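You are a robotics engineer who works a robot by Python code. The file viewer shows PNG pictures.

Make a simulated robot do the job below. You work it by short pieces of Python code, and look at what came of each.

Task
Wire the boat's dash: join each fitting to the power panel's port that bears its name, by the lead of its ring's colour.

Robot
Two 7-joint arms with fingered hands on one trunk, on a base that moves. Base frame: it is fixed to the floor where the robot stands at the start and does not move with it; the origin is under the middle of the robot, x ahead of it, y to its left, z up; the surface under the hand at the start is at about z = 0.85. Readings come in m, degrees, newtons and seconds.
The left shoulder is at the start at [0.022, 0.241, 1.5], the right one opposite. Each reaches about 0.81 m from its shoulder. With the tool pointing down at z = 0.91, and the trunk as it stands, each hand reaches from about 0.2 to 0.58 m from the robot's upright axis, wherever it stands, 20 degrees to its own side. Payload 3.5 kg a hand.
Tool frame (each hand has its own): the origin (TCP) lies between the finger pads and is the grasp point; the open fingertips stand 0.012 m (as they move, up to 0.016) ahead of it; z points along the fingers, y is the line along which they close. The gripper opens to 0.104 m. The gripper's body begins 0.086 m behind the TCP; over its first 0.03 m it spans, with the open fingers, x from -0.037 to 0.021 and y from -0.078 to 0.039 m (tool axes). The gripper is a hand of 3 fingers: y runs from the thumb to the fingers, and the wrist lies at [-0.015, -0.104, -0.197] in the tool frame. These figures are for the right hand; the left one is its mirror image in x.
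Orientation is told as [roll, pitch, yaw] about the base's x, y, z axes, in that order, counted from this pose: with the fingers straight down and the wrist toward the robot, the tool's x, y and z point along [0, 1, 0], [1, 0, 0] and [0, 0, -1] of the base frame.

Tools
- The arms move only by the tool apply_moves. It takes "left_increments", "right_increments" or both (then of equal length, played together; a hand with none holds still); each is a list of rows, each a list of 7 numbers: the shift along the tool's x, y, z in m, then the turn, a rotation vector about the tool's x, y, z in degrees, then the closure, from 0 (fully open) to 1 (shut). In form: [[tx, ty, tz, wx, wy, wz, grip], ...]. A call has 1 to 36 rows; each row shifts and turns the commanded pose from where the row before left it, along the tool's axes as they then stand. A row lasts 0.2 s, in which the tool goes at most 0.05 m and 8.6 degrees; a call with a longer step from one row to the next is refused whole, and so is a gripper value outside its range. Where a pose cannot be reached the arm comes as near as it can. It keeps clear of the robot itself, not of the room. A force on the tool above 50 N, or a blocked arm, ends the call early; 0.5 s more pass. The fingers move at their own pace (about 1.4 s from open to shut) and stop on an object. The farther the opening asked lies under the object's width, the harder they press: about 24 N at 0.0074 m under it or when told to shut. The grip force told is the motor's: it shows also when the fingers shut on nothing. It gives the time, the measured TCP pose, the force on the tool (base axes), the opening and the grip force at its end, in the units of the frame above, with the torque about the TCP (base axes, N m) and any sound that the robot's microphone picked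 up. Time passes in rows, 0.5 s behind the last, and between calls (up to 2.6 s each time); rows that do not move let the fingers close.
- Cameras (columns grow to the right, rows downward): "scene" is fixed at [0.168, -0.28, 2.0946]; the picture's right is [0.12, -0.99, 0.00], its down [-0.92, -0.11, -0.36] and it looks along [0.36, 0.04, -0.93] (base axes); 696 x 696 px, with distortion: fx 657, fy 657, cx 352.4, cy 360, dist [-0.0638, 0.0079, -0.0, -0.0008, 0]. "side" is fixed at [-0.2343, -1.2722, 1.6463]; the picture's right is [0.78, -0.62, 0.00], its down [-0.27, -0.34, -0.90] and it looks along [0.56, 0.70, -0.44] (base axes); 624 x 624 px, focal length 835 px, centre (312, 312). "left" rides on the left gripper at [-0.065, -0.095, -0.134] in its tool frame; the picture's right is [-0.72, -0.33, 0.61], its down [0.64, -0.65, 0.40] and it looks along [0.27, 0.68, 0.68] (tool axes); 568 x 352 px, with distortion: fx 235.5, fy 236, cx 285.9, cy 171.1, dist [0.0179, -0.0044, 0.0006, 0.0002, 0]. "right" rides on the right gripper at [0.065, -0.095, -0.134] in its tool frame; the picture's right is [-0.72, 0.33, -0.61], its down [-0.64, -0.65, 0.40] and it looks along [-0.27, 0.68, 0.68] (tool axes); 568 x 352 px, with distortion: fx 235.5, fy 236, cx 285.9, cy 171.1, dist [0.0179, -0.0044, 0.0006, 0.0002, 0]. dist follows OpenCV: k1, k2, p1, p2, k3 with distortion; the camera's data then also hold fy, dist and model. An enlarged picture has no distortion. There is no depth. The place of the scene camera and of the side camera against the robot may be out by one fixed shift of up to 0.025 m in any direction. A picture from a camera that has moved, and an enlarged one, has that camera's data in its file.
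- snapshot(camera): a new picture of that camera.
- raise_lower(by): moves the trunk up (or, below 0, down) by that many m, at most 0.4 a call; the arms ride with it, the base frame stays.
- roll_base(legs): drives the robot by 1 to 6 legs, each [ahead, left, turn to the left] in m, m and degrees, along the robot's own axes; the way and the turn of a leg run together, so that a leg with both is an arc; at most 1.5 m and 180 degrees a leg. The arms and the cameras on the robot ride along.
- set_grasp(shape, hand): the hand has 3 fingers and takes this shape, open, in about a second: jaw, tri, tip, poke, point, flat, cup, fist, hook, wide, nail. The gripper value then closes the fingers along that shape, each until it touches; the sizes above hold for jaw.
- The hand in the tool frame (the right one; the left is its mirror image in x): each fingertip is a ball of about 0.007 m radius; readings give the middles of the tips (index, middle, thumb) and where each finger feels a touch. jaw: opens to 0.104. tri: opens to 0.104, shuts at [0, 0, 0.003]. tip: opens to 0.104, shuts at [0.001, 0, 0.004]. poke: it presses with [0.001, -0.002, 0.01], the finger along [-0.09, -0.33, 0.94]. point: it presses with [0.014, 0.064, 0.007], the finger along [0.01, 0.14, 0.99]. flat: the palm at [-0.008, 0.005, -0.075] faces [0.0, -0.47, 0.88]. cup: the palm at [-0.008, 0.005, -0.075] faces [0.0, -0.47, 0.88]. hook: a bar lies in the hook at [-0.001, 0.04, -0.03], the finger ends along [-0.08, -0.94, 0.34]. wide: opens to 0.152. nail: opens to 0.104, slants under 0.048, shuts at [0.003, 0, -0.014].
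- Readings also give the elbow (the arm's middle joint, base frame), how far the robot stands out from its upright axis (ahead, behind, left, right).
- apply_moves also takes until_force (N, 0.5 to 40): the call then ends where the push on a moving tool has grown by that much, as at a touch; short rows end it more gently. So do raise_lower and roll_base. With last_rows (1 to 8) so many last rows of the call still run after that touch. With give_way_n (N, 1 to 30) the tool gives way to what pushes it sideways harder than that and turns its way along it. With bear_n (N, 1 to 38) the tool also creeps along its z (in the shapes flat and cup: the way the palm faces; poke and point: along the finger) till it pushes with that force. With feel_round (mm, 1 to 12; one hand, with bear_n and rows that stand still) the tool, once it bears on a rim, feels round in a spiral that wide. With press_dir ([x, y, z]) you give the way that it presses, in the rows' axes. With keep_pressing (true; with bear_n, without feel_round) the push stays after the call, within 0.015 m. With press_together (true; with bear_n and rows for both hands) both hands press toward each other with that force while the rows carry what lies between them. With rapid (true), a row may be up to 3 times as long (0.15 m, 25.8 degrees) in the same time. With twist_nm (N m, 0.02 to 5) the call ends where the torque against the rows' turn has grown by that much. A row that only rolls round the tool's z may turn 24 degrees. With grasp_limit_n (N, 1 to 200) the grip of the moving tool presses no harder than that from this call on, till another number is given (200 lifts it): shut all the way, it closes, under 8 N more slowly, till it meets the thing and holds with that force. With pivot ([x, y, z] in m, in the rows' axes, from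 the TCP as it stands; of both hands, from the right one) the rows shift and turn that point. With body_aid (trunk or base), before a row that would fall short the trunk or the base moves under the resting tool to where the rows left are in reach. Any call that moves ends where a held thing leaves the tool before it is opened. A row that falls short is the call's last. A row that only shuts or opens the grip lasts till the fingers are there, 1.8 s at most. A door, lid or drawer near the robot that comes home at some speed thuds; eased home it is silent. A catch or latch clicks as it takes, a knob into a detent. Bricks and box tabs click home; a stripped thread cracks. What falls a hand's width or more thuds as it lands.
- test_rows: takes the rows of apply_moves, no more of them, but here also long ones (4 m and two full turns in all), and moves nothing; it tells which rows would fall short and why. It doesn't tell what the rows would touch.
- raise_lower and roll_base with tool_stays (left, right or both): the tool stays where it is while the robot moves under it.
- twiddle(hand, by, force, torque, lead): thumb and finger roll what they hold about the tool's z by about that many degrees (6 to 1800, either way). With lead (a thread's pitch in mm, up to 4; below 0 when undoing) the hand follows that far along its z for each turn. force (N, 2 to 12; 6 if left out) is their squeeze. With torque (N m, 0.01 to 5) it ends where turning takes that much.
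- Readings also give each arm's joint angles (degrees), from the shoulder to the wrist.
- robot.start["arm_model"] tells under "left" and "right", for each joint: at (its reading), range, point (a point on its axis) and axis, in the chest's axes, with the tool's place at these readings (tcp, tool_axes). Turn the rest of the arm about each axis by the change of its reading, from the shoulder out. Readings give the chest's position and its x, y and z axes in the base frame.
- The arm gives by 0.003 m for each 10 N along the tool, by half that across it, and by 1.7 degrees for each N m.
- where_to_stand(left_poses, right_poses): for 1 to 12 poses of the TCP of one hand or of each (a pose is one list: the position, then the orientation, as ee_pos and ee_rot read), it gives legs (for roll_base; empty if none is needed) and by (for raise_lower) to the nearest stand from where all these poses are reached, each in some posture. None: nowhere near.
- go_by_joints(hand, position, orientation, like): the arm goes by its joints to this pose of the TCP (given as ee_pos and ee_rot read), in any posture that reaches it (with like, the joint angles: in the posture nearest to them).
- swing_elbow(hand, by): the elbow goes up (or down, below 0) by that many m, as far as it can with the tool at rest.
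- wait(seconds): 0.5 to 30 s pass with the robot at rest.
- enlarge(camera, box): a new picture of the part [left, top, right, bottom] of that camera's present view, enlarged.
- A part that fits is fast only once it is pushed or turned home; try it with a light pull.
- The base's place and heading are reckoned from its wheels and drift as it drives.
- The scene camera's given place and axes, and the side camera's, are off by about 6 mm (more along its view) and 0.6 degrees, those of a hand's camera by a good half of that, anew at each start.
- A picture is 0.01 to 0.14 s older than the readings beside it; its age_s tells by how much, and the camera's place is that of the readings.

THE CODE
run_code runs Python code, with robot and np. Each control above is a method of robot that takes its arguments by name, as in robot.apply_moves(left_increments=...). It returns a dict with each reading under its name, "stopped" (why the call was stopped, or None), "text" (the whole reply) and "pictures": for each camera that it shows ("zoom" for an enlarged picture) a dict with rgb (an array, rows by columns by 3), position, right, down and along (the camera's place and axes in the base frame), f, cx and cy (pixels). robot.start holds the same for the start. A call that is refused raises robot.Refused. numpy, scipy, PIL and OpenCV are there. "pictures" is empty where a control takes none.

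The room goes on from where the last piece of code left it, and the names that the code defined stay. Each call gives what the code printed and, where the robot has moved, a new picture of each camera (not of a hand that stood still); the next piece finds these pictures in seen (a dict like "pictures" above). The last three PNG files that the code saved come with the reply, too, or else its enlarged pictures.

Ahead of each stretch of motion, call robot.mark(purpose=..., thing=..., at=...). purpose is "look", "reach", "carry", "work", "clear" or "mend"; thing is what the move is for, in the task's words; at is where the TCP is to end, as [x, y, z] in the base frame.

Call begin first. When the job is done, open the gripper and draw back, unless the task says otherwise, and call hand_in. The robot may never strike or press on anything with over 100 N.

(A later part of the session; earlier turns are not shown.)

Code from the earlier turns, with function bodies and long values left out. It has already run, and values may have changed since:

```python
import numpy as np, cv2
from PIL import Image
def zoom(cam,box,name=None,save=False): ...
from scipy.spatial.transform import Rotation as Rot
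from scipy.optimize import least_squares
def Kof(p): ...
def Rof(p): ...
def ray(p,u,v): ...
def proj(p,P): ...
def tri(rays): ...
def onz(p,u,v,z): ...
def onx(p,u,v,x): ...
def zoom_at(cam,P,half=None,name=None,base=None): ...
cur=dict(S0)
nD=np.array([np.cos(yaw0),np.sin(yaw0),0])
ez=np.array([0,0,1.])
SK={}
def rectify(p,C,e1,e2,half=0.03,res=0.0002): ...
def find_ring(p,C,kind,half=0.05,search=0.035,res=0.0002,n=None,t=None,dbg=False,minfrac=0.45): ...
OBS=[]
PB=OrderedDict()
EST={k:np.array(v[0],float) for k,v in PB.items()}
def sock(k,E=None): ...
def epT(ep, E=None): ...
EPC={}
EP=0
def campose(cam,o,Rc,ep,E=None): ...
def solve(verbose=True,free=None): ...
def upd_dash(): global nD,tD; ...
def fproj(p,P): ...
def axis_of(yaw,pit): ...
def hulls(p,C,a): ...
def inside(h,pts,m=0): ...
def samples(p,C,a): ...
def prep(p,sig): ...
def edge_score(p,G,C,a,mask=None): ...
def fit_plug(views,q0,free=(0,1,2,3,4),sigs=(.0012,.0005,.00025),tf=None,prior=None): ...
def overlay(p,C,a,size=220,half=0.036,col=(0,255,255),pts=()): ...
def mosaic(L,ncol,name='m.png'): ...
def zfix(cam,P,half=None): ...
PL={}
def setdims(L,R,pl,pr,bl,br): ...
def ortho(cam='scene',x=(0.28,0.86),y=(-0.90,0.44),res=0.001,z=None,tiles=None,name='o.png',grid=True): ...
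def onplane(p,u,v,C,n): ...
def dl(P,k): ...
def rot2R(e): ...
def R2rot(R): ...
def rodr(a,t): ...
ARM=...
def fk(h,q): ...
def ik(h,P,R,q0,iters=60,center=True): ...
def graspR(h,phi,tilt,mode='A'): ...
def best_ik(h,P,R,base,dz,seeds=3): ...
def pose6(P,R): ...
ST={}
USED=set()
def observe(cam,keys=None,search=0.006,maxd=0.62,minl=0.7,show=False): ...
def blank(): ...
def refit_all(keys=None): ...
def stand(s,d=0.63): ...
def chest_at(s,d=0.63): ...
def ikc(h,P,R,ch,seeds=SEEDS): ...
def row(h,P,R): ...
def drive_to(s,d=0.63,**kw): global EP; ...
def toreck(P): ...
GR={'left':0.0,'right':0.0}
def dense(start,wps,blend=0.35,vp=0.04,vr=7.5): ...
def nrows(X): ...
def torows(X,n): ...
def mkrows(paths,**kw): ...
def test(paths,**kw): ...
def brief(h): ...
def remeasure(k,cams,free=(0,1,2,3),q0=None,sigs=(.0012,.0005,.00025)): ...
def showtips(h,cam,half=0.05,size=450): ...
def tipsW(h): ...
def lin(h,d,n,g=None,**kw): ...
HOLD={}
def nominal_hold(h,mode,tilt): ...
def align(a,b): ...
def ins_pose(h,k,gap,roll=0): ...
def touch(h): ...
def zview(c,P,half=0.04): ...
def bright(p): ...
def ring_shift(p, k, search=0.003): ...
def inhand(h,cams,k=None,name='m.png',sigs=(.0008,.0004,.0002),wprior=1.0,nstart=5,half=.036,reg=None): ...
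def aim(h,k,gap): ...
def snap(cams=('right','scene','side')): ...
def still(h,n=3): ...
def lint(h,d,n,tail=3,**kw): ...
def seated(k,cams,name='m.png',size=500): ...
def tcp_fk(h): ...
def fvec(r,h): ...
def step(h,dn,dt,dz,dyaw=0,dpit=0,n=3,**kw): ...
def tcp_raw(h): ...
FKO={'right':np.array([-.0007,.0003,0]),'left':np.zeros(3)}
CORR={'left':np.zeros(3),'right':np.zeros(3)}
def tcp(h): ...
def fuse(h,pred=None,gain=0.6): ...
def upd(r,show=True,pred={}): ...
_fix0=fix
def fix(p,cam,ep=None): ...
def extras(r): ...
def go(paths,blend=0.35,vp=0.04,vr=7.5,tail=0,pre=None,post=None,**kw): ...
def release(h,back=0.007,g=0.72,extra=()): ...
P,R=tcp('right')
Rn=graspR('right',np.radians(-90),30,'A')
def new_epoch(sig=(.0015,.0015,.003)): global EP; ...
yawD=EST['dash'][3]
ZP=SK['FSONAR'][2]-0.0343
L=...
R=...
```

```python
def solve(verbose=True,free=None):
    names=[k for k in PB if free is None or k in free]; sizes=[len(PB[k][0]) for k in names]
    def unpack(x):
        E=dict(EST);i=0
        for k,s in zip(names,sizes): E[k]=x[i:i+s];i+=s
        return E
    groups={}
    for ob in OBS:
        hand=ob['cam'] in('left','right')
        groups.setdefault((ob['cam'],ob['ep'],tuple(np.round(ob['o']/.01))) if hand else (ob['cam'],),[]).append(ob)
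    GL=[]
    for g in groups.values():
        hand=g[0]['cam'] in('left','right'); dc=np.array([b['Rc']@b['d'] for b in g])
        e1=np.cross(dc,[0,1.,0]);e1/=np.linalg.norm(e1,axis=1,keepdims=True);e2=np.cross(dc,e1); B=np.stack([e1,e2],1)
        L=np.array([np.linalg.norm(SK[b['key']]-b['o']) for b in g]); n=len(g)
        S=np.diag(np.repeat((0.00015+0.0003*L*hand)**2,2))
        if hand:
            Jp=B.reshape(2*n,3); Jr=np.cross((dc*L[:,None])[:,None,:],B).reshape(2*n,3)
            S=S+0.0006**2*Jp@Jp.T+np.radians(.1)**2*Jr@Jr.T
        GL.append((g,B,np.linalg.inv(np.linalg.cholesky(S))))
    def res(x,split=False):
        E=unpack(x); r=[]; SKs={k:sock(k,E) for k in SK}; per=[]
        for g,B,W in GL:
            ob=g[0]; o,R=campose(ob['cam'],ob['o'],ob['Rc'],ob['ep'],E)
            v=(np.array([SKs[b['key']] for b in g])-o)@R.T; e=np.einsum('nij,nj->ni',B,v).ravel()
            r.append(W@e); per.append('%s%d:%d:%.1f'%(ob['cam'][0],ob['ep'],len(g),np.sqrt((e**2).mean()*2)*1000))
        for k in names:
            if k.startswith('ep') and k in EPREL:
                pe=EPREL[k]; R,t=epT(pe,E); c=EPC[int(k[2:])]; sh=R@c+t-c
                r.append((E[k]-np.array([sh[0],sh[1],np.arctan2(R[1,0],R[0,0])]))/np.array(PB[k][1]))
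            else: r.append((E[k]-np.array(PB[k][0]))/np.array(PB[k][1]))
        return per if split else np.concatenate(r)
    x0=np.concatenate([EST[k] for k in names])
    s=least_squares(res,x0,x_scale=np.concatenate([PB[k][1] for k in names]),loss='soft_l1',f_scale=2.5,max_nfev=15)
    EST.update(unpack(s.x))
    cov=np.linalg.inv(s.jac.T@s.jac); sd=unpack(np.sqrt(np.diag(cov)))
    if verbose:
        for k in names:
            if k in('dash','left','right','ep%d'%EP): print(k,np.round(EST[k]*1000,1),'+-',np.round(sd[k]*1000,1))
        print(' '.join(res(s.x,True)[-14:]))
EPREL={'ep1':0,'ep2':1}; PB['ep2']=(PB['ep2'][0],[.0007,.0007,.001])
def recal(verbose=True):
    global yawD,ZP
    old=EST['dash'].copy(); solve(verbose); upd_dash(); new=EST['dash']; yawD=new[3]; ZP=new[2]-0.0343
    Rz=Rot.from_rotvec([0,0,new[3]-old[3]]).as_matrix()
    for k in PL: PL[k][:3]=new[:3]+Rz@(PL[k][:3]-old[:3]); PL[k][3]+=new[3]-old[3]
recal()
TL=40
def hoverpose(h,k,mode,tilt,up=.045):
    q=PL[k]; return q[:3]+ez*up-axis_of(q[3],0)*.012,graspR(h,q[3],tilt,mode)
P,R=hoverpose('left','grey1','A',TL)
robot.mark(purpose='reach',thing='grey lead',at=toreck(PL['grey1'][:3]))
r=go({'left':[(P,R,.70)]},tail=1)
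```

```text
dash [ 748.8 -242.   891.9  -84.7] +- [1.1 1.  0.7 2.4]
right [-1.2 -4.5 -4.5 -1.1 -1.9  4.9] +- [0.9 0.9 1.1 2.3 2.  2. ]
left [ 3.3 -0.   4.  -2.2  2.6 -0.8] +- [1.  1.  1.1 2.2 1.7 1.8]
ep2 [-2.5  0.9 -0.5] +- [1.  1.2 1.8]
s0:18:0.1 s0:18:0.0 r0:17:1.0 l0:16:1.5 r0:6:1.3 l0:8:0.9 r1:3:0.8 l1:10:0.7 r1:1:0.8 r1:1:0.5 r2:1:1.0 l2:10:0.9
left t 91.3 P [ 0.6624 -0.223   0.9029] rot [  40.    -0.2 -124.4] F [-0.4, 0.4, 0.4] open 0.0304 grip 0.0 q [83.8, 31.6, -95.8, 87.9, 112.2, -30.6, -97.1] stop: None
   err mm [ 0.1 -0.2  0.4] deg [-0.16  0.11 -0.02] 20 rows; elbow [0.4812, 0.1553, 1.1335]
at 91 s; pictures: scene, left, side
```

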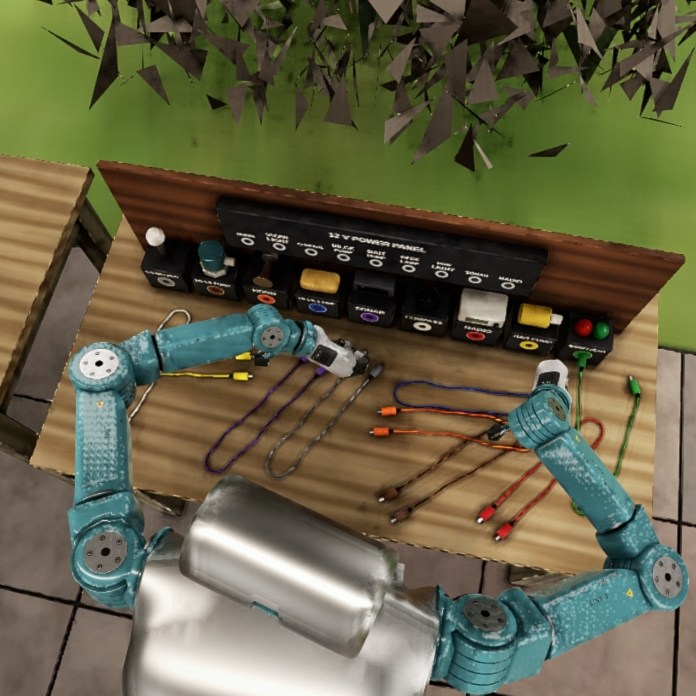

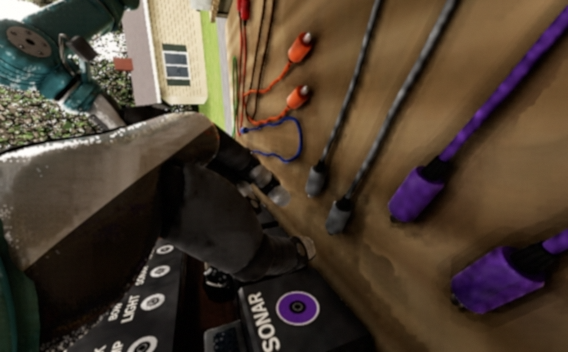

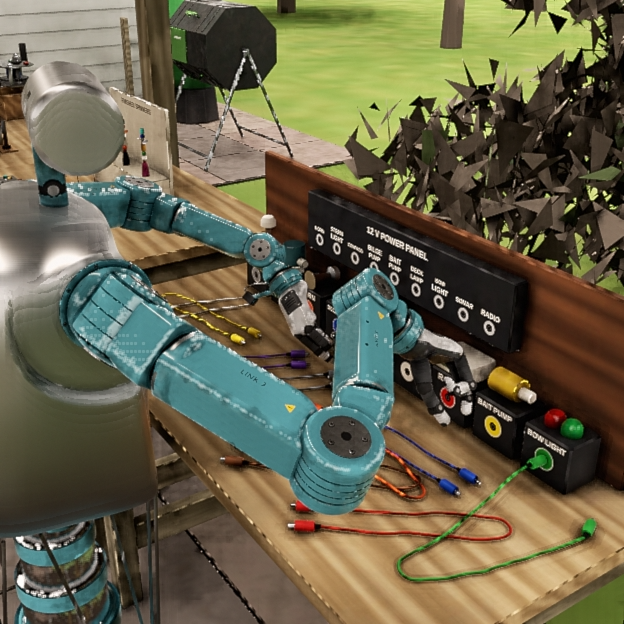

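```python
def sync():
    for c in seen: cur[c]=seen[c]
sync()
observe('left',search=.008); recal()
L=[]
q,l=remeasure('grey2',['left','scene']);L+=l;PL['grey2']=q
q,l=remeasure('purple2',['left','scene']);L+=l;PL['purple2']=q
q0=PL['grey1'].copy();q0[2]=ZP
q,l=remeasure('grey1',['left','scene'],free=(0,1),q0=q0);L+=l
print(PL['grey1'],ZP)
mosaic(L,3)
```

```text
left {'FSONAR': (-2.1, -0.9, 18.39), 'PBOW': (-3.3, 0.4, 12.3), 'PSONAR': (-3.9, 0.2, 12.31), 'PRADIO': (-4.6, -0.1, 12.34)}
dash [ 748.3 -241.4  891.9  -83.3] +- [0.8 0.8 0.7 1.8]
right [-1.2 -4.2 -4.7 -2.  -1.4  5.9] +- [0.8 0.8 1.  2.1 1.8 1.5]
left [ 3.6  0.6  3.5 -1.4  3.5  0.3] +- [0.8 0.7 0.7 1.8 1.3 1.3]
ep2 [-2.1  1.  -0.5] +- [0.8 1.2 1.8]
s0:18:0.1 s0:18:0.0 r0:17:1.0 l0:16:1.3 r0:6:1.2 l0:8:1.0 r1:3:0.7 l1:10:0.7 r1:1:0.8 r1:1:0.6 r2:1:1.2 l2:10:1.0 l2:4:0.4
grey2 ['left', 'scene'] [ 0.6467 -0.2655  0.8574] [-34.4   0. ] score 0.28 moved mm [-0.1  0.2 -0.2]
purple2 ['left', 'scene'] [ 0.6375 -0.1576  0.8575] [-36.9   0. ] score 0.3 moved mm [ 1.8 -1.1 -1.6]
grey1 ['left', 'scene'] [ 0.6712 -0.2286  0.8576] [-34.3   0. ] score 0.15 moved mm [-0.5  0.4  0. ]
[ 0.6717 -0.229   0.8576 -0.5991  0.    ] 0.8576128639795413
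at 91 s; pictures: m.png
```

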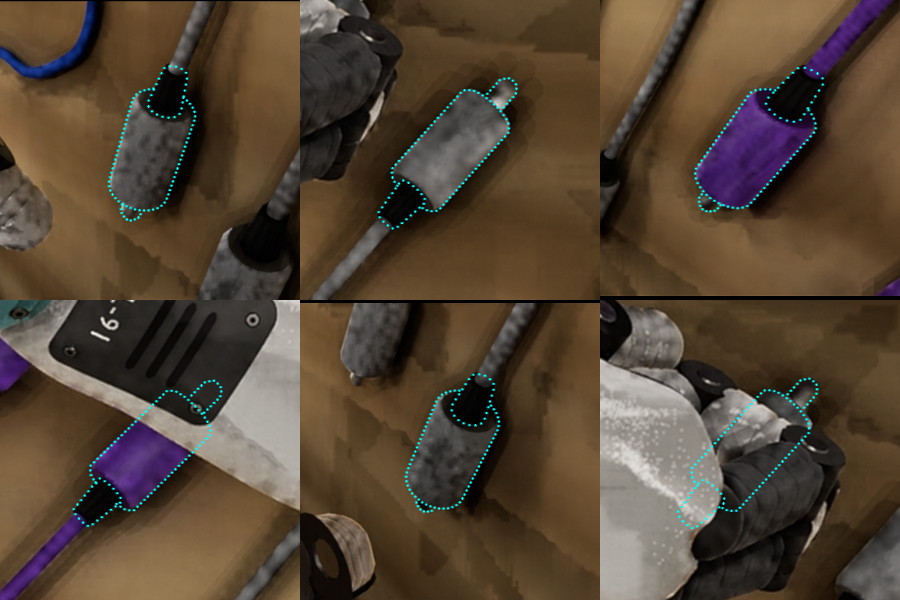

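```python
def pickR(h,phi,tilt,mode,roll=4):
    R=graspR(h,phi,tilt,mode); a=axis_of(phi,0)
    s=np.sign(np.cross(a,R[:,1])[2]); return Rot.from_rotvec(-s*a*np.radians(roll)).as_matrix()@R
def pick(h,k,mode,tilt,roll=4,g=.70,along=0.0,lim=24,f=2.5):
    q=PL[k]; C=np.r_[q[:2],ZP]; a=axis_of(q[3],0); R=pickR(h,q[3],tilt,mode,roll)
    G=C+a*along-R@np.array([0,-.003,.003])
    P,_=tcp(h)
    go({h:[(G+ez*.02,R,g),(G+ez*.006,R,g)]},vp=.018,vr=5)
    P,R=tcp(h); d=G-ez*.001-P; n=max(3,int(round(np.linalg.norm(d)/.0012)))
    r=upd(robot.apply_moves(**{h+'_increments':[[*map(float,R.T@d/n),0,0,0,g]]*n},until_force=f),False); extras(r); brief(h)
    print('TCP over table mm',round((tcp(h)[0][2]-ZP+.0075)*1000,1))
    r=upd(robot.apply_moves(**{h+'_increments':[[0,0,0,0,0,0,1.]]*4},grasp_limit_n=lim),False); GR[h]=1.; extras(r); brief(h)
    P,R=tcp(h); c=R.T@(C-P); t=r.get(h+'_touch')
    if t and t[0] and t[2]: c[1]=(t[0][1]+t[2][1])/2
    HOLD[h]=dict(c=c,a=R.T@a,mode=mode,tilt=tilt); print('c',np.round(c*1000,1))
    return r
r=pick('left','grey1','A',TL)
```

```text
left t 92.6 P [ 0.6687 -0.2305  0.8661] rot [  40.2    4.2 -124.5] F [-0.2, -0.2, 0.0] open 0.0308 grip 0.2 q [83.0, 27.2, -100.4, 83.4, 108.3, -27.3, -96.6] stop: None
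   err mm [0.4 0.  0.4] deg [ 0.05 -0.28 -0.22] 4 rows; elbow [0.4883, 0.1347, 1.1234]
  >> left_touch: [[-0.0029, 0.0234, 0.0112], -, -] | stopped in row 5 (left hand): the force on the tool changed by as much as was asked; the commanded pose now lies on the row's line, as far along as the tool got
left t 94.1 P [ 0.6687 -0.231   0.8653] rot [  40.2    4.2 -124.5] F [0.3, 0.4, 1.1] open 0.0308 grip 0.0 q [82.6, 27.0, -100.2, 83.1, 108.2, -27.2, -96.7] stop: stopped in row 5 (left hand): the force on the tool changed by as much as was asked; the commanded pose now lies on the row's line, as far along as the tool got
TCP over table mm 15.2
  >> left_mean force: [0.01, -0.14, 0.81] | left_touch: [[-0.002, 0.0052, 0.0049], -, [-0.0013, -0.0087, 0.0025]] | right_mean force: [-0.09, 0.24, 0.03]
left t 96.2 P [ 0.6686 -0.2313  0.8648] rot [  40.2    4.2 -124.5] F [-0.2, -0.8, 0.9] open 0.0086 grip 23.6 q [82.6, 27.0, -100.3, 83.2, 108.1, -27.1, -96.6] stop: None
c [-3.8 -1.7  6.4]
at 96 s; pictures: scene, left, side
```

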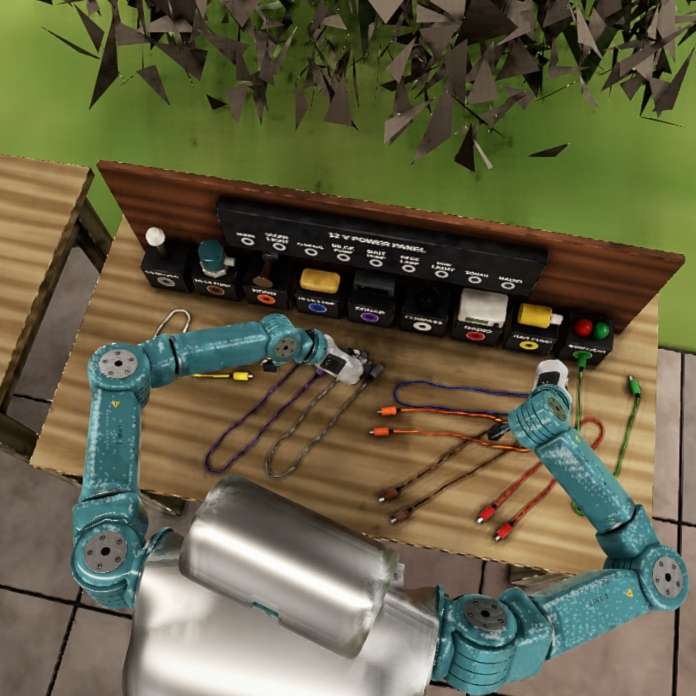

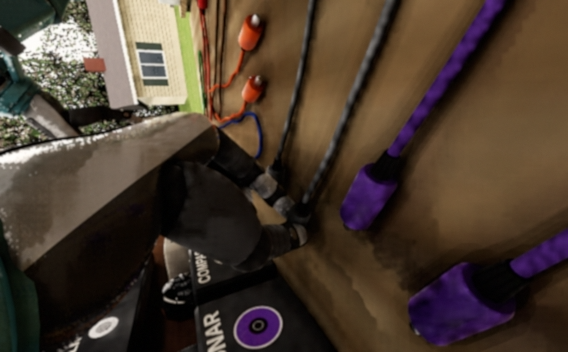

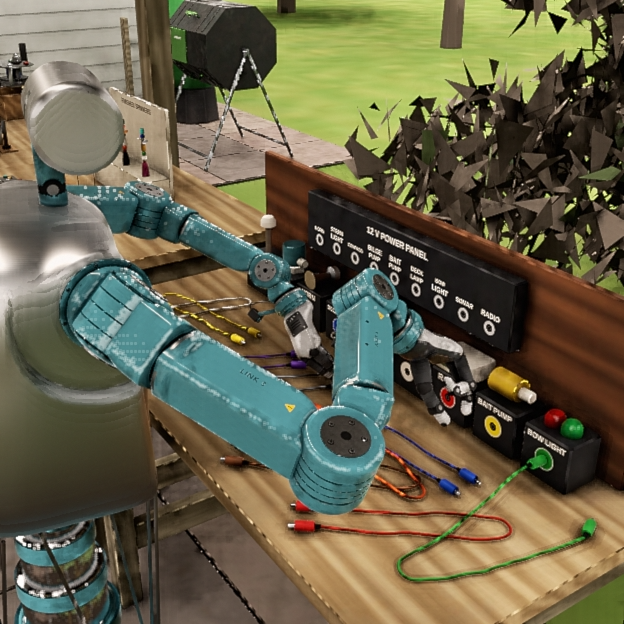

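```python
for h in ARM: PB['b'+h]=([0,0,0],[.0015,.0015,.002]); EST['b'+h]=np.zeros(3)
def campose(cam,o,Rc,ep,E=None):
    E=E or EST; q=E[cam]
    o2=o+Rc.T@q[:3]; R2=Rot.from_rotvec(q[3:]).as_matrix()@Rc
    if cam in('scene','side'): return o2+E['common'],R2
    R,t=epT(ep,E); return R@(o2+E['b'+cam])+t,R2@R.T
def tcp(h):
    P,R=tcp_raw(h); return P+CORR[h]+EST['b'+h],R
def fuse(h,pred=None,gain=0.6):
    P,_=tcp_raw(h); F=tcp_fk(h)[0]; FKO[h]+=0.12*(P-F-FKO[h])
    m=0.5*(P+F+FKO[h])
    if pred is not None:
        pred=pred-EST['b'+h]
        if np.linalg.norm(m-pred)<0.0025: m=pred+gain*(m-pred)
    CORR[h]=m-P
TOUCH=[('right',0.8489),('left',0.8532)]
import inspect
_src_extra=lambda E:[(z+E['b'+h][2]-(E['dash'][2]-0.0418))/.0008 for h,z in TOUCH]
_ls=least_squares
def solve(verbose=True):
    names=list(PB); sizes=[len(PB[k][0]) for k in names]
    def unpack(x):
        E=dict(EST);i=0
        for k,s in zip(names,sizes): E[k]=x[i:i+s];i+=s
        return E
    groups={}
    for ob in OBS:
        hand=ob['cam'] in('left','right')
        groups.setdefault((ob['cam'],ob['ep'],tuple(np.round(ob['o']/.01))) if hand else (ob['cam'],),[]).append(ob)
    GL=[]
    for g in groups.values():
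        hand=g[0]['cam'] in('left','right'); dc=np.array([b['Rc']@b['d'] for b in g])
        e1=np.cross(dc,[0,1.,0]);e1/=np.linalg.norm(e1,axis=1,keepdims=True);e2=np.cross(dc,e1); B=np.stack([e1,e2],1)
        L=np.array([np.linalg.norm(SK[b['key']]-b['o']) for b in g]); n=len(g)
        S=np.diag(np.repeat((0.00015+0.0003*L*hand)**2,2))
        if hand:
            Jp=B.reshape(2*n,3); Jr=np.cross((dc*L[:,None])[:,None,:],B).reshape(2*n,3)
            S=S+0.0006**2*Jp@Jp.T+np.radians(.1)**2*Jr@Jr.T
        GL.append((g,B,np.linalg.inv(np.linalg.cholesky(S))))
    def res(x,split=False):
        E=unpack(x); r=[np.array(_src_extra(E))]; SKs={k:sock(k,E) for k in SK}; per=[]
        for g,B,W in GL:
            ob=g[0]; o,R=campose(ob['cam'],ob['o'],ob['Rc'],ob['ep'],E)
            v=(np.array([SKs[b['key']] for b in g])-o)@R.T; e=np.einsum('nij,nj->ni',B,v).ravel()
            r.append(W@e); per.append('%s%d:%d:%.1f'%(ob['cam'][0],ob['ep'],len(g),np.sqrt((e**2).mean()*2)*1000))
        for k in names:
            if k in EPREL:
                R,t=epT(EPREL[k],E); c=EPC[int(k[2:])]; sh=R@c+t-c
                r.append((E[k]-np.array([sh[0],sh[1],np.arctan2(R[1,0],R[0,0])]))/np.array(PB[k][1]))
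            else: r.append((E[k]-np.array(PB[k][0]))/np.array(PB[k][1]))
        return per if split else np.concatenate(r)
    x0=np.concatenate([EST[k] for k in names])
    s=least_squares(res,x0,x_scale=np.concatenate([PB[k][1] for k in names]),loss='soft_l1',f_scale=2.5,max_nfev=15)
    EST.update(unpack(s.x))
    cov=np.linalg.inv(s.jac.T@s.jac); sd=unpack(np.sqrt(np.diag(cov)))
    if verbose:
        for k in names:
            if k in('dash','left','right','bleft','bright','ep%d'%EP): print(k,np.round(EST[k]*1000,1),'+-',np.round(sd[k]*1000,1))
        print(' '.join(res(s.x,True)[-14:]),'cost',round(s.cost,1))
sync(); observe('left',search=.008); recal()
HOLD['left']['c']=np.array([-.0017,-.0018,.0042])
def ins_pose(h,k,gap,roll=0):
    H=HOLD[h]; R=graspR(h,yawD,H['tilt'],H['mode']); R=Rot.from_rotvec(nD*np.radians(roll)).as_matrix()@align(R@H['a'],nD)@R
    return SK[k]-nD*(gap+0.023)-R@H['c'],R
P,R=tcp('left'); P2,R2=ins_pose('left','FSTERN',0.010)
Rm=graspR('left',np.radians(5),TL,'A')
wp=[(P+ez*.06+[-.02,.01,0],R,1.),(np.array([.60,-.05,.96]),Rm,1.),(np.array([.66,.16,.93]),Rm,1.),(P2-nD*.03,R2,1.),(P2,R2,1.)]
test({'left':wp})
```

```text
left {'FSONAR': (1.5, 0.4, 18.11), 'PBOW': (2.1, 0.2, 12.14)}
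dash [ 748.3 -241.1  891.8  -83.8] +- [1.3 1.4 0.7 2.2]
right [-1.5 -4.  -3.8 -1.6 -1.5  5.6] +- [0.9 0.8 1.  2.2 2.  1.8]
left [ 1.3  0.6  1.7 -1.9  3.5  0.1] +- [0.7 0.8 0.7 2.  1.4 1.5]
ep2 [-2.2  1.1 -0.7] +- [0.9 1.2 1.8]
bleft [ 0.4 -0.9 -2.9] +- [1.2 1.2 1. ]
bright [-0.5  0.9  0.7] +- [1.2 1.2 0.9]
s0:18:0.1 s0:18:0.0 r0:17:0.9 l0:16:1.5 r0:6:1.4 l0:8:0.9 r1:3:0.8 l1:10:0.8 r1:1:0.7 r1:1:0.5 r2:1:1.4 l2:10:0.9 l2:4:0.8 l2:2:0.7 cost 22.0
17 rows: every row is in reach | left fingertips at the last pose, as now bent (base frame): [[0.751, 0.182, 0.893], [0.722, 0.197, 0.945], [0.754, 0.204, 0.896]]
at 96 s; pictures: scene, side, 442_zoom.png, 443_zoom.png, 444_zoom.png
```

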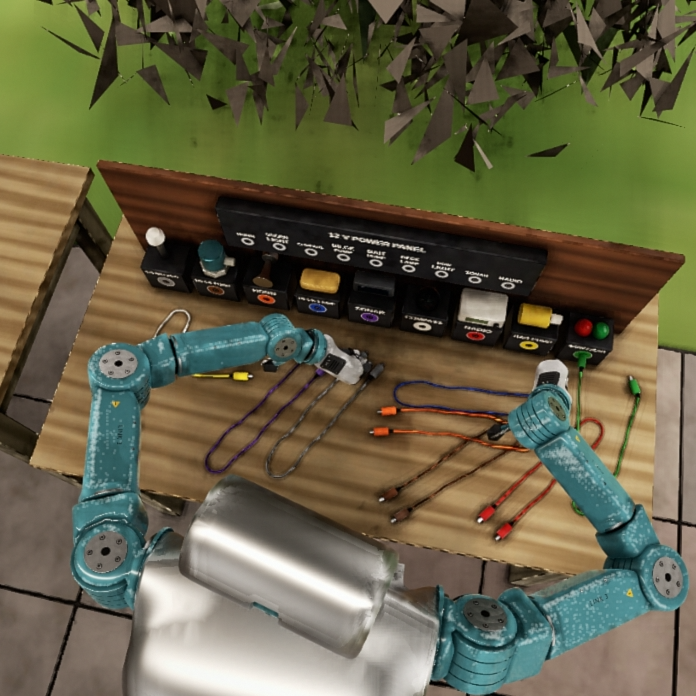

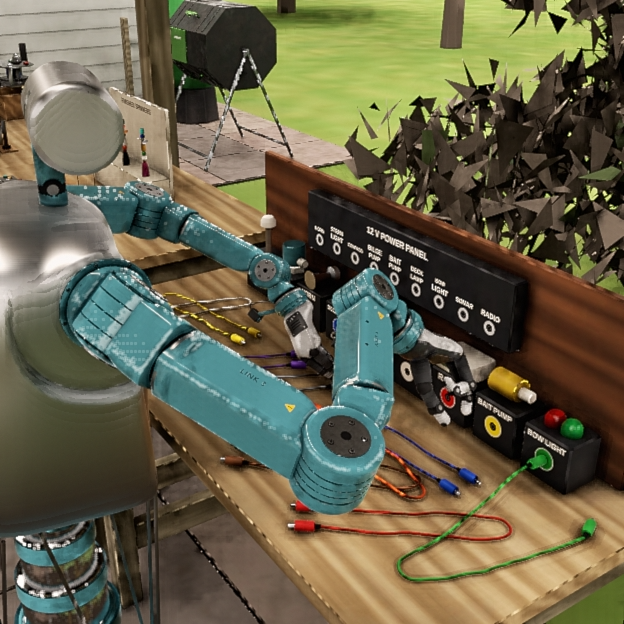

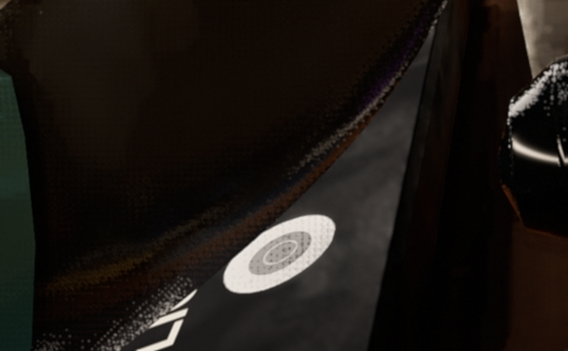

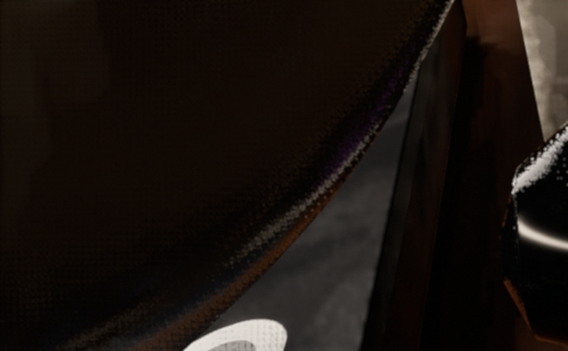

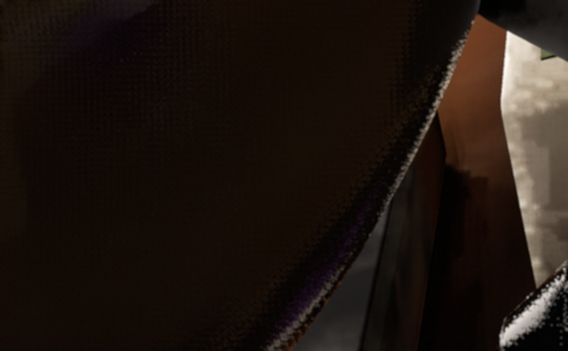

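```python
robot.mark(purpose='carry',thing='grey lead to stern light',at=toreck(P2))
wp=[(P+ez*.07+[-.02,.01,0],R,1.),(np.array([.59,-.05,.97]),Rm,1.),(np.array([.65,.16,.935]),Rm,1.),(P2-nD*.03,R2,1.),(P2,R2,1.)]
r=go({'left':wp},vp=.03,blend=.5,tail=1)
snap(['left','scene','side'])
vs=inhand('left',['left','scene','side'],'FSTERN',nstart=4)
```

```text
>> stopped in row 8 (left hand): the held thing left the tool; the commanded pose is now the measured one
left t 98.1 P [ 0.6275 -0.1645  0.9436] rot [  40.2    2.6 -111.1] F [0.2, -0.2, 0.4] open 0.0002 grip 12.2 q [101.1, 44.0, -112.4, 113.6, 71.1, -21.0, -40.7] stop: stopped in row 8 (left hand): the held thing left the tool; the commanded pose is now the measured one
   err mm [-122.5 -355.    47.5] deg [  2.54  -0.58 -16.13] 24 rows; elbow [0.4628, 0.2173, 1.2055]
Traceback (most recent call last):
  File "code52", line 6, in <module>
    vs=inhand('left',['left','scene','side'],'FSTERN',nstart=4)
  File "code31", line 30, in inhand
    vs[i],sh,s=ring_shift(vs[i],k,.004 if c in('left','right') else .001); print(' reg',c,np.round(sh*1000,1),round(s,2))
               ~~~~~~~~~~^^^^^^^^^^^^^^^^^^^^^^^^^^^^^^^^^^^^^^^^^^^^^^^^
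  File "code31", line 18, in ring_shift
    g=np.arange(-search*px,search*px,1.0); best=max(((sc((a,b)),a,b) for a in g for b in g))
                                                ~~~^^^^^^^^^^^^^^^^^^^^^^^^^^^^^^^^^^^^^^^^^
ValueError: max() iterable argument is empty
at 98 s; pictures: scene, left, side, 451_zoom.png, 452_zoom.png, 453_zoom.png
```

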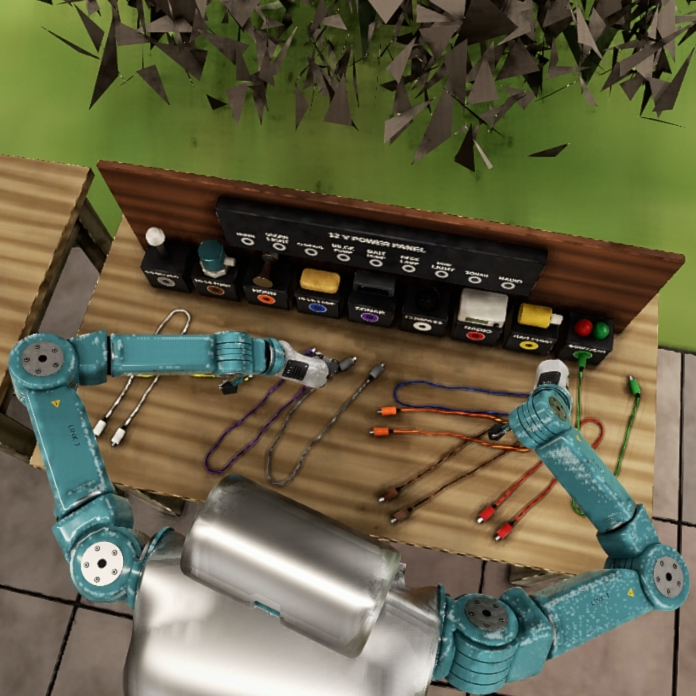

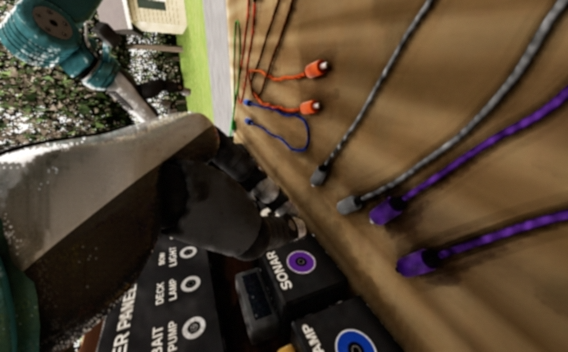

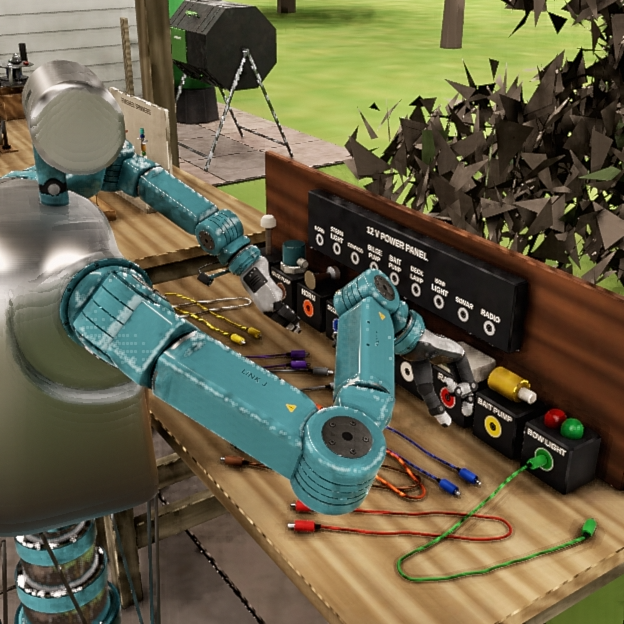

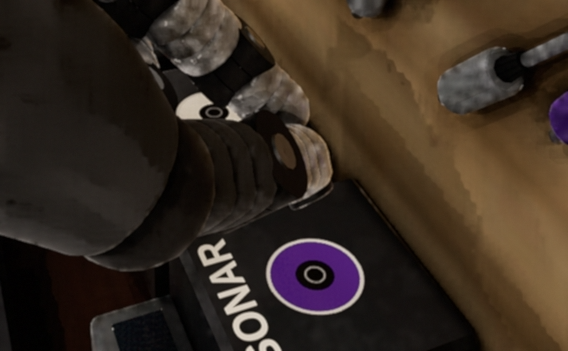

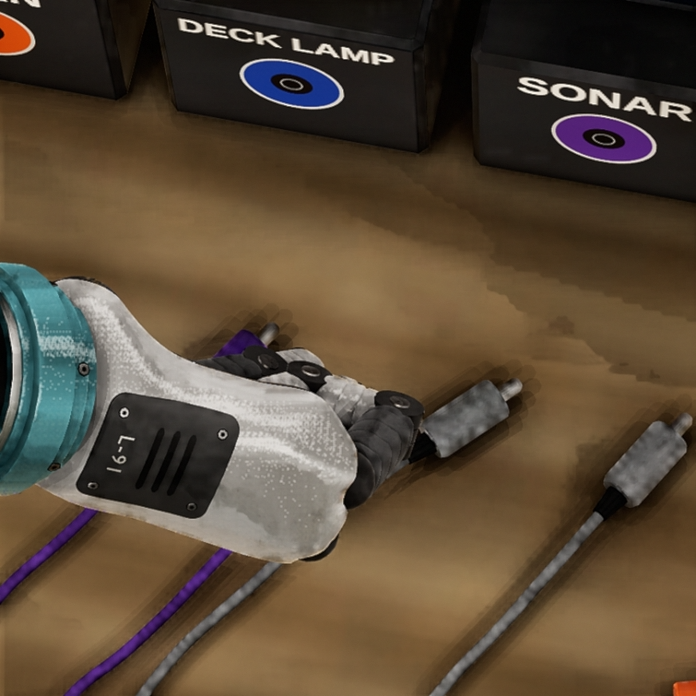

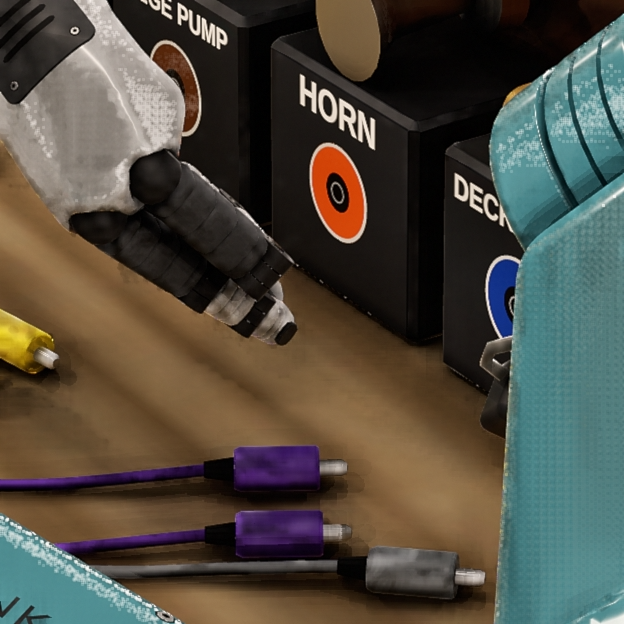

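```python
sync()
p=fix(zoom('scene',[292,302,408,418]),'scene')
def guess(p,b_,t_,z=None):
    z=ZP if z is None else z
    B=onz(p,*b_,z);T=onz(p,*t_,z);d=T-B; return np.r_[(B+T)/2,np.arctan2(d[1],d[0]),0]
ps=fix(zoom('side',[250,300,354,404]),'side')
Image.fromarray(p['rgb']).save('a.png')
```

```text
at 98 s; pictures: a.png
```

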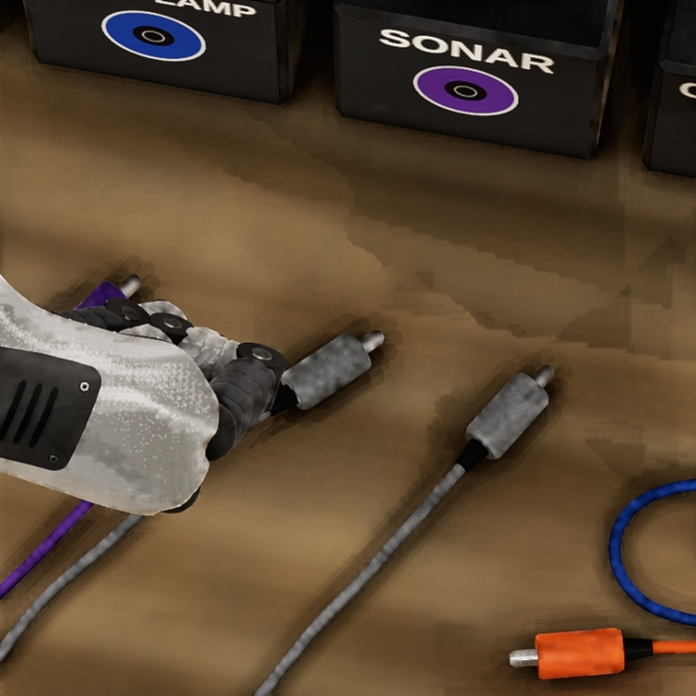

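```python
q,L=remeasure('grey1',['scene','side','left'],q0=guess(p,(268,408),(383,336)));PL['grey1']=q
mosaic(L,3,'a.png')
robot.mark(purpose='mend',thing='grey lead',at=toreck(q[:3]))
def pick(h,k,mode,tilt,roll=2.5,g=.70,along=0.0,lim=10,f=2.5,via=()):
    q=PL[k]; C=np.r_[q[:2],ZP]; a=axis_of(q[3],0); R=pickR(h,q[3],tilt,mode,roll)
    G=C+a*along-R@np.array([0,-.0025,.003])
    r=go({h:list(via)+[(G+ez*.022,R,g),(G+ez*.006,R,g)]},vp=.02,vr=6)
    if r['stopped']: return r
    P,R=tcp(h); d=G-ez*.001-P; n=max(3,int(round(np.linalg.norm(d)/.0012)))
    r=upd(robot.apply_moves(**{h+'_increments':[[*map(float,R.T@d/n),0,0,0,g]]*n},until_force=f),False); extras(r); brief(h)
    print('TCP over table mm',round((tcp(h)[0][2]-ZP+.0075)*1000,1))
    r=upd(robot.apply_moves(**{h+'_increments':[[0,0,0,0,0,0,1.]]*3},grasp_limit_n=lim),False); GR[h]=1.; extras(r); brief(h)
    P,R=tcp(h); c=R.T@(C-P); t=r.get(h+'_touch')
    if t and t[0] and t[2]: c[1]=(t[0][1]+t[2][1])/2
    HOLD[h]=dict(c=c,a=R.T@a,mode=mode,tilt=tilt); print('c',np.round(c*1000,1))
    return r
P,R=hoverpose('left','grey1','A',35,.04)
test({'left':[(P,R,.7),(q[:3],R,.7)]})
r=pick('left','grey1','A',35,via=[(P,R,.70)])
snap(['left'])
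mosaic([overlay(bright(zview('left',q[:3],.03)),q[:3],None,size=600,half=.03)],1,'h.png')
```

```text
grey1 ['scene', 'side', 'left'] [ 0.6552 -0.2037  0.8577] [-48.3   0. ] score 0.27 moved mm [ 0.  -0.2  0.2]
7 rows: every row is in reach | left fingertips at the last pose, as now bent (base frame): [[0.654, -0.207, 0.856], [0.646, -0.184, 0.905], [0.664, -0.197, 0.858]]
left t 100.5 P [ 0.6518 -0.2032  0.8649] rot [  35.1    2.5 -138. ] F [0.1, 0.3, 0.4] open 0.0296 grip 0.1 q [82.3, 28.7, -96.6, 77.5, 124.5, -45.3, -119.1] stop: None
   err mm [-0.3  1.  -1. ] deg [-0.07 -0.07  0.21] 9 rows; elbow [0.4884, 0.1419, 1.1286]
left t 101.8 P [ 0.6528 -0.2035  0.8603] rot [  35.1    2.5 -137.9] F [0.0, 0.4, -0.7] open 0.0296 grip 0.0 q [81.7, 28.2, -96.4, 76.6, 124.4, -45.3, -119.6] stop: None
TCP over table mm 10.3
  >> left_mean force: [-0.01, -0.1, 0.44] | left_touch: [[-0.0011, 0.0073, 0.0048], -, [-0.0003, -0.0075, 0.0044]] | right_mean force: [-0.04, 0.01, 0.05]
left t 103.5 P [ 0.6526 -0.2033  0.8602] rot [  35.1    2.5 -137.9] F [0.9, 0.3, 0.8] open 0.0107 grip 9.8 q [81.6, 28.3, -96.4, 76.7, 124.4, -45.3, -119.6] stop: None
c [ 0.1 -0.1  3.4]
at 104 s; pictures: scene, left, side, a.png, h.png
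```

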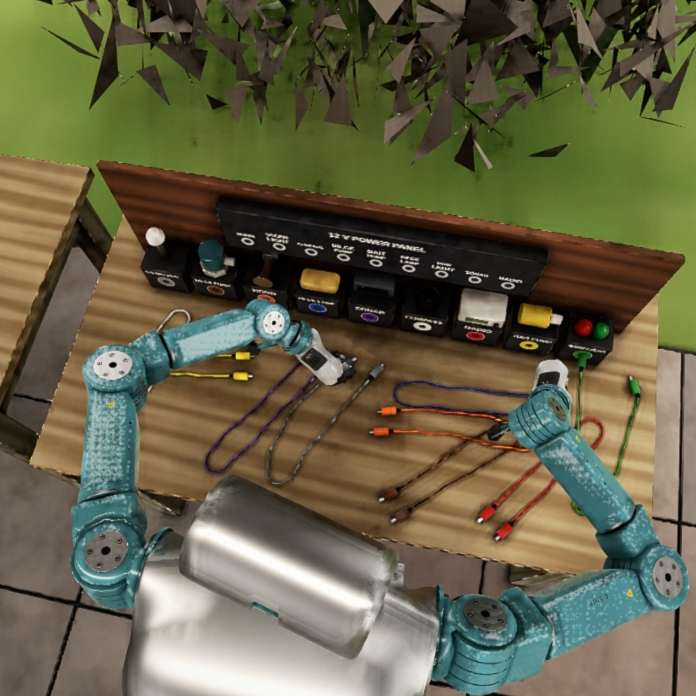

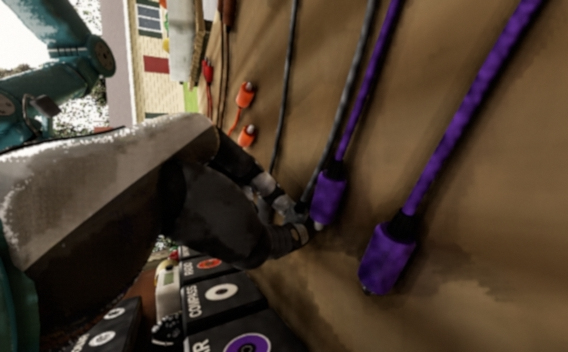

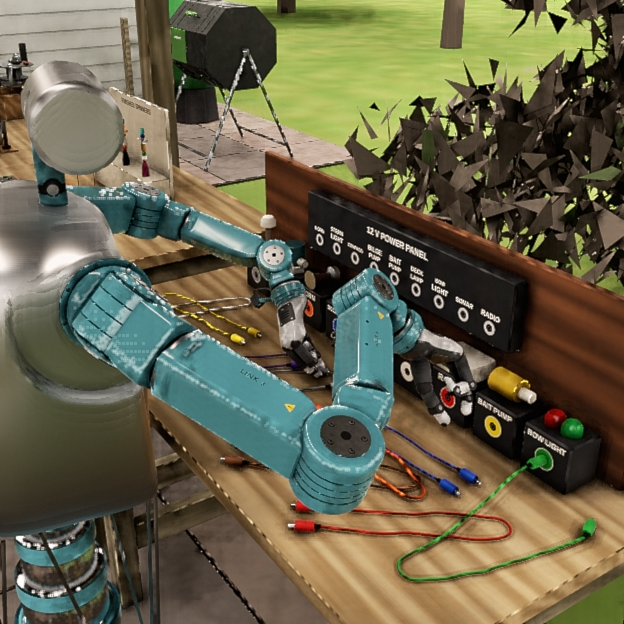

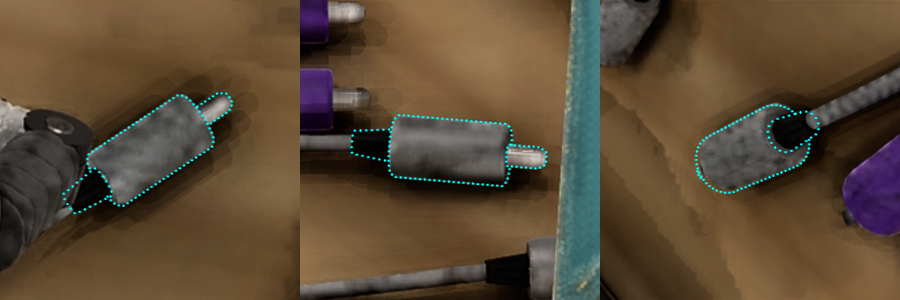

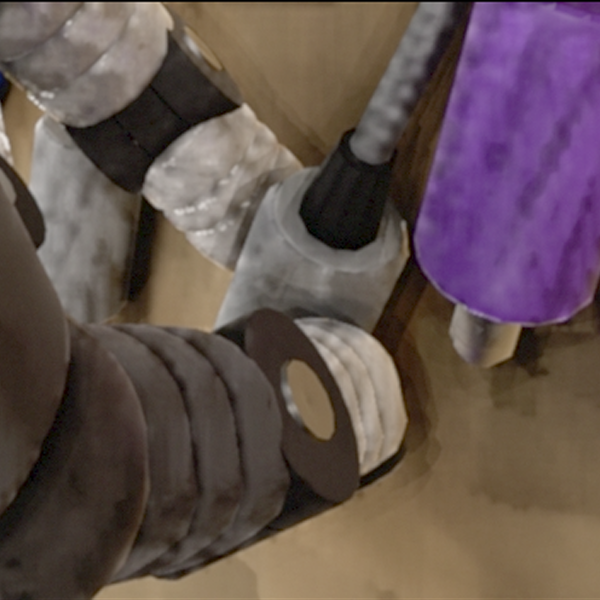

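```python
HOLD['left']['c']=np.array([-.0007,-.0001,.005])
P,R=tcp('left')
robot.mark(purpose='carry',thing='grey lead to stern light',at=toreck(ins_pose('left','FSTERN',.01)[0]))
r=go({'left':[(P+ez*.04+[-.005,0,0],R,1.)]},vp=.015)
snap(['left','scene','side'])
vs=inhand('left',['left','scene','side'],None,nstart=3)
```

```text
>> left_touch: [[-0.0011, 0.0067, 0.0043], -, [-0.0008, -0.0084, 0.0039]]
left t 105.1 P [ 0.6474 -0.2026  0.8996] rot [  35.1    2.7 -138. ] F [0.0, 0.3, -0.7] open 0.0107 grip 9.8 q [86.6, 30.6, -97.1, 82.3, 124.4, -45.8, -114.5] stop: None
   err mm [-0.2  0.7 -0.6] deg [ 0.13 -0.15 -0.1 ] 5 rows; elbow [0.4867, 0.1511, 1.1461]
  0.156 tip-socket (n,t,z) [ 680.8 -163.8  897.8] yaw,pitch off [-44.9   3. ]
  0.156 tip-socket (n,t,z) [ 680.8 -163.9  897.8] yaw,pitch off [-45.    2.9]
  0.065 tip-socket (n,t,z) [ 679.  -165.8  894.2] yaw,pitch off [-43.2  -3.7]
in hand c mm [-0.3 -1.6  3.5] tilt 32.0 skew 1.5
at 105 s; pictures: scene, left, side, m.png
```

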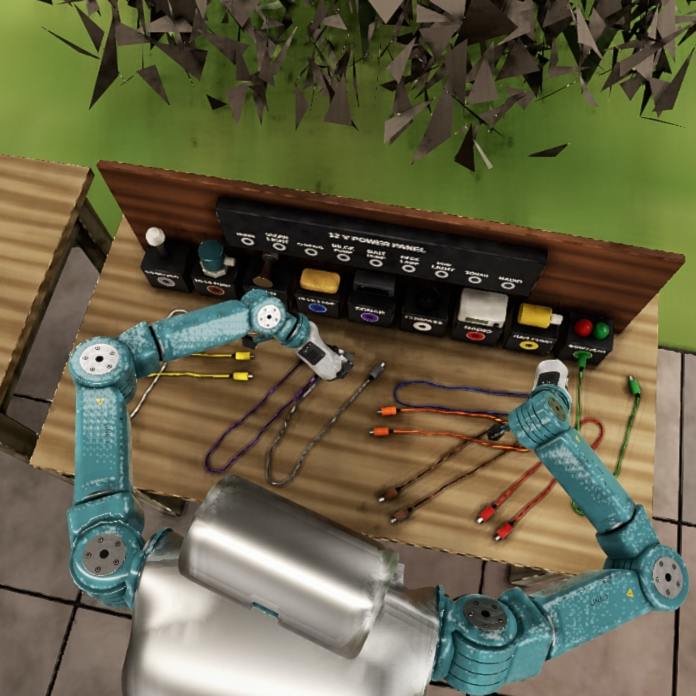

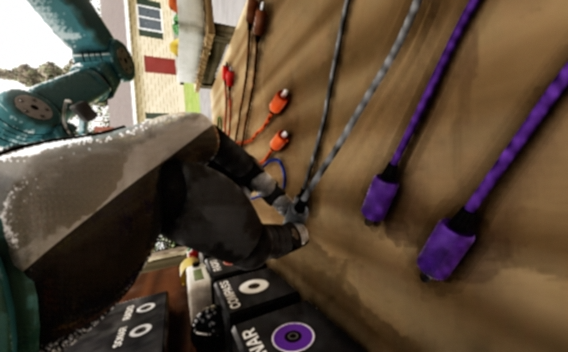

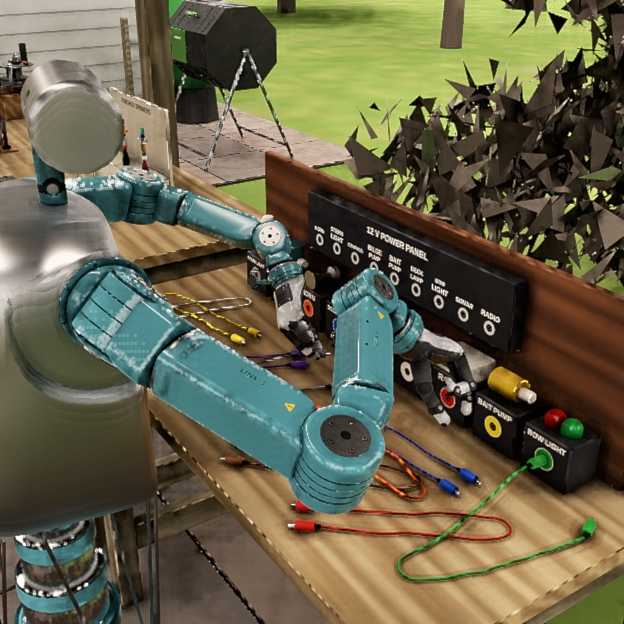

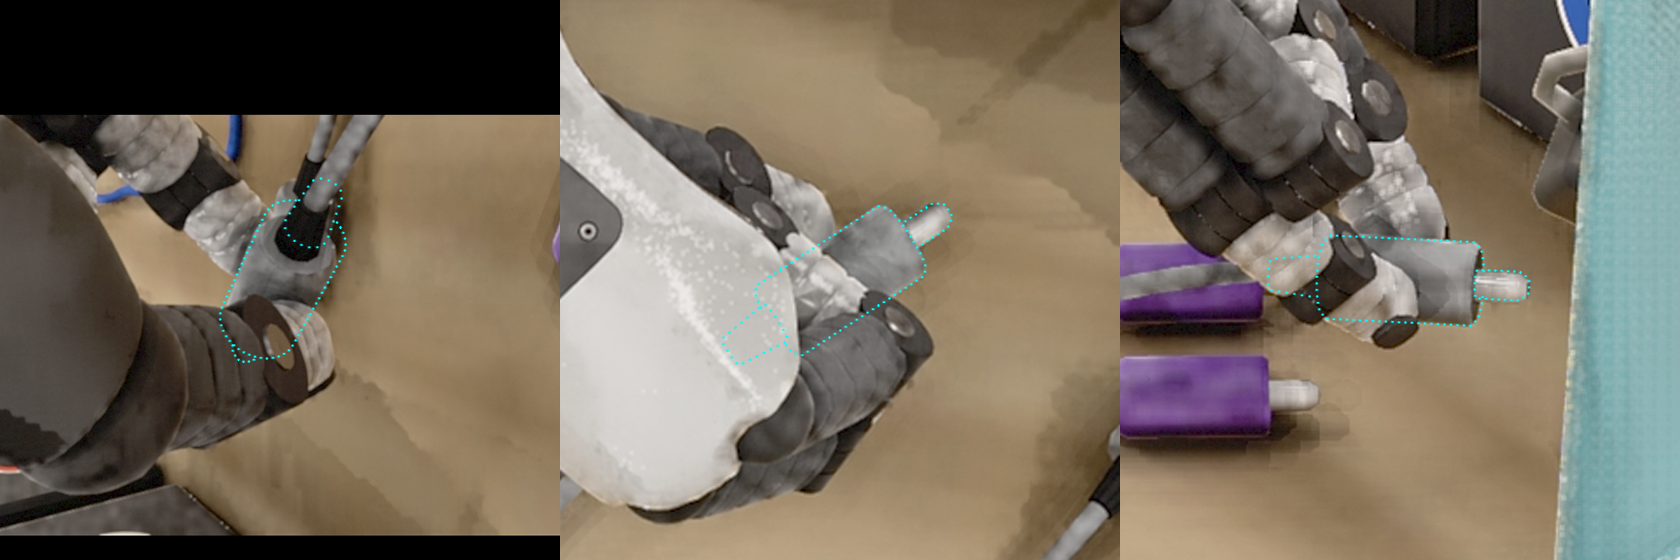

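```python
P,R=tcp('left'); P2,R2=ins_pose('left','FSTERN',0.010)
Rm=graspR('left',np.radians(0),35,'A')
wp=[(np.array([.62,-.15,.945]),graspR('left',np.radians(-35),35,'A'),1.),(np.array([.59,-.03,.96]),Rm,1.),(np.array([.65,.16,.93]),Rm,1.),(P2-nD*.03,R2,1.),(P2,R2,1.)]
r=go({'left':wp},vp=.028,blend=.5,tail=1)
if not r['stopped']:
    snap(['left','scene','side'])
    vs=inhand('left',['left','scene','side'],'FSTERN',nstart=4)
```

```text
>> left_touch: [[-0.0019, 0.0074, 0.0049], -, [-0.0006, -0.0072, 0.0044]]
left t 110.2 P [0.7492 0.1901 0.8954] rot [ 31.8   0.2 -93.3] F [-0.6, 0.7, 0.0] open 0.0106 grip 10.1 q [85.9, 59.9, -99.2, 57.1, 145.8, -52.8, -127.8] stop: None
   err mm [-0.7 -0.5  0.5] deg [ 0.17  0.21 -0.04] 23 rows; elbow [0.3996, 0.2761, 1.1646]
 reg left [-0.7 -1.2  1. ] 0.2
 reg scene [ 0.1 -0.1  0. ] 0.54
 reg side [ 0.1 -0.1 -0. ] 0.57
  0.191 tip-socket (n,t,z) [-9.8 -0.5 -0.5] yaw,pitch off [ 2.1 -1.7]
  0.191 tip-socket (n,t,z) [-9.8 -0.5 -0.5] yaw,pitch off [ 2.1 -1.7]
  0.191 tip-socket (n,t,z) [-9.8 -0.6 -0.5] yaw,pitch off [ 2.1 -1.7]
in hand c mm [ 0.3 -0.7  4.2] tilt 33.5 skew -0.6
at 110 s; pictures: scene, left, side, m.png
```

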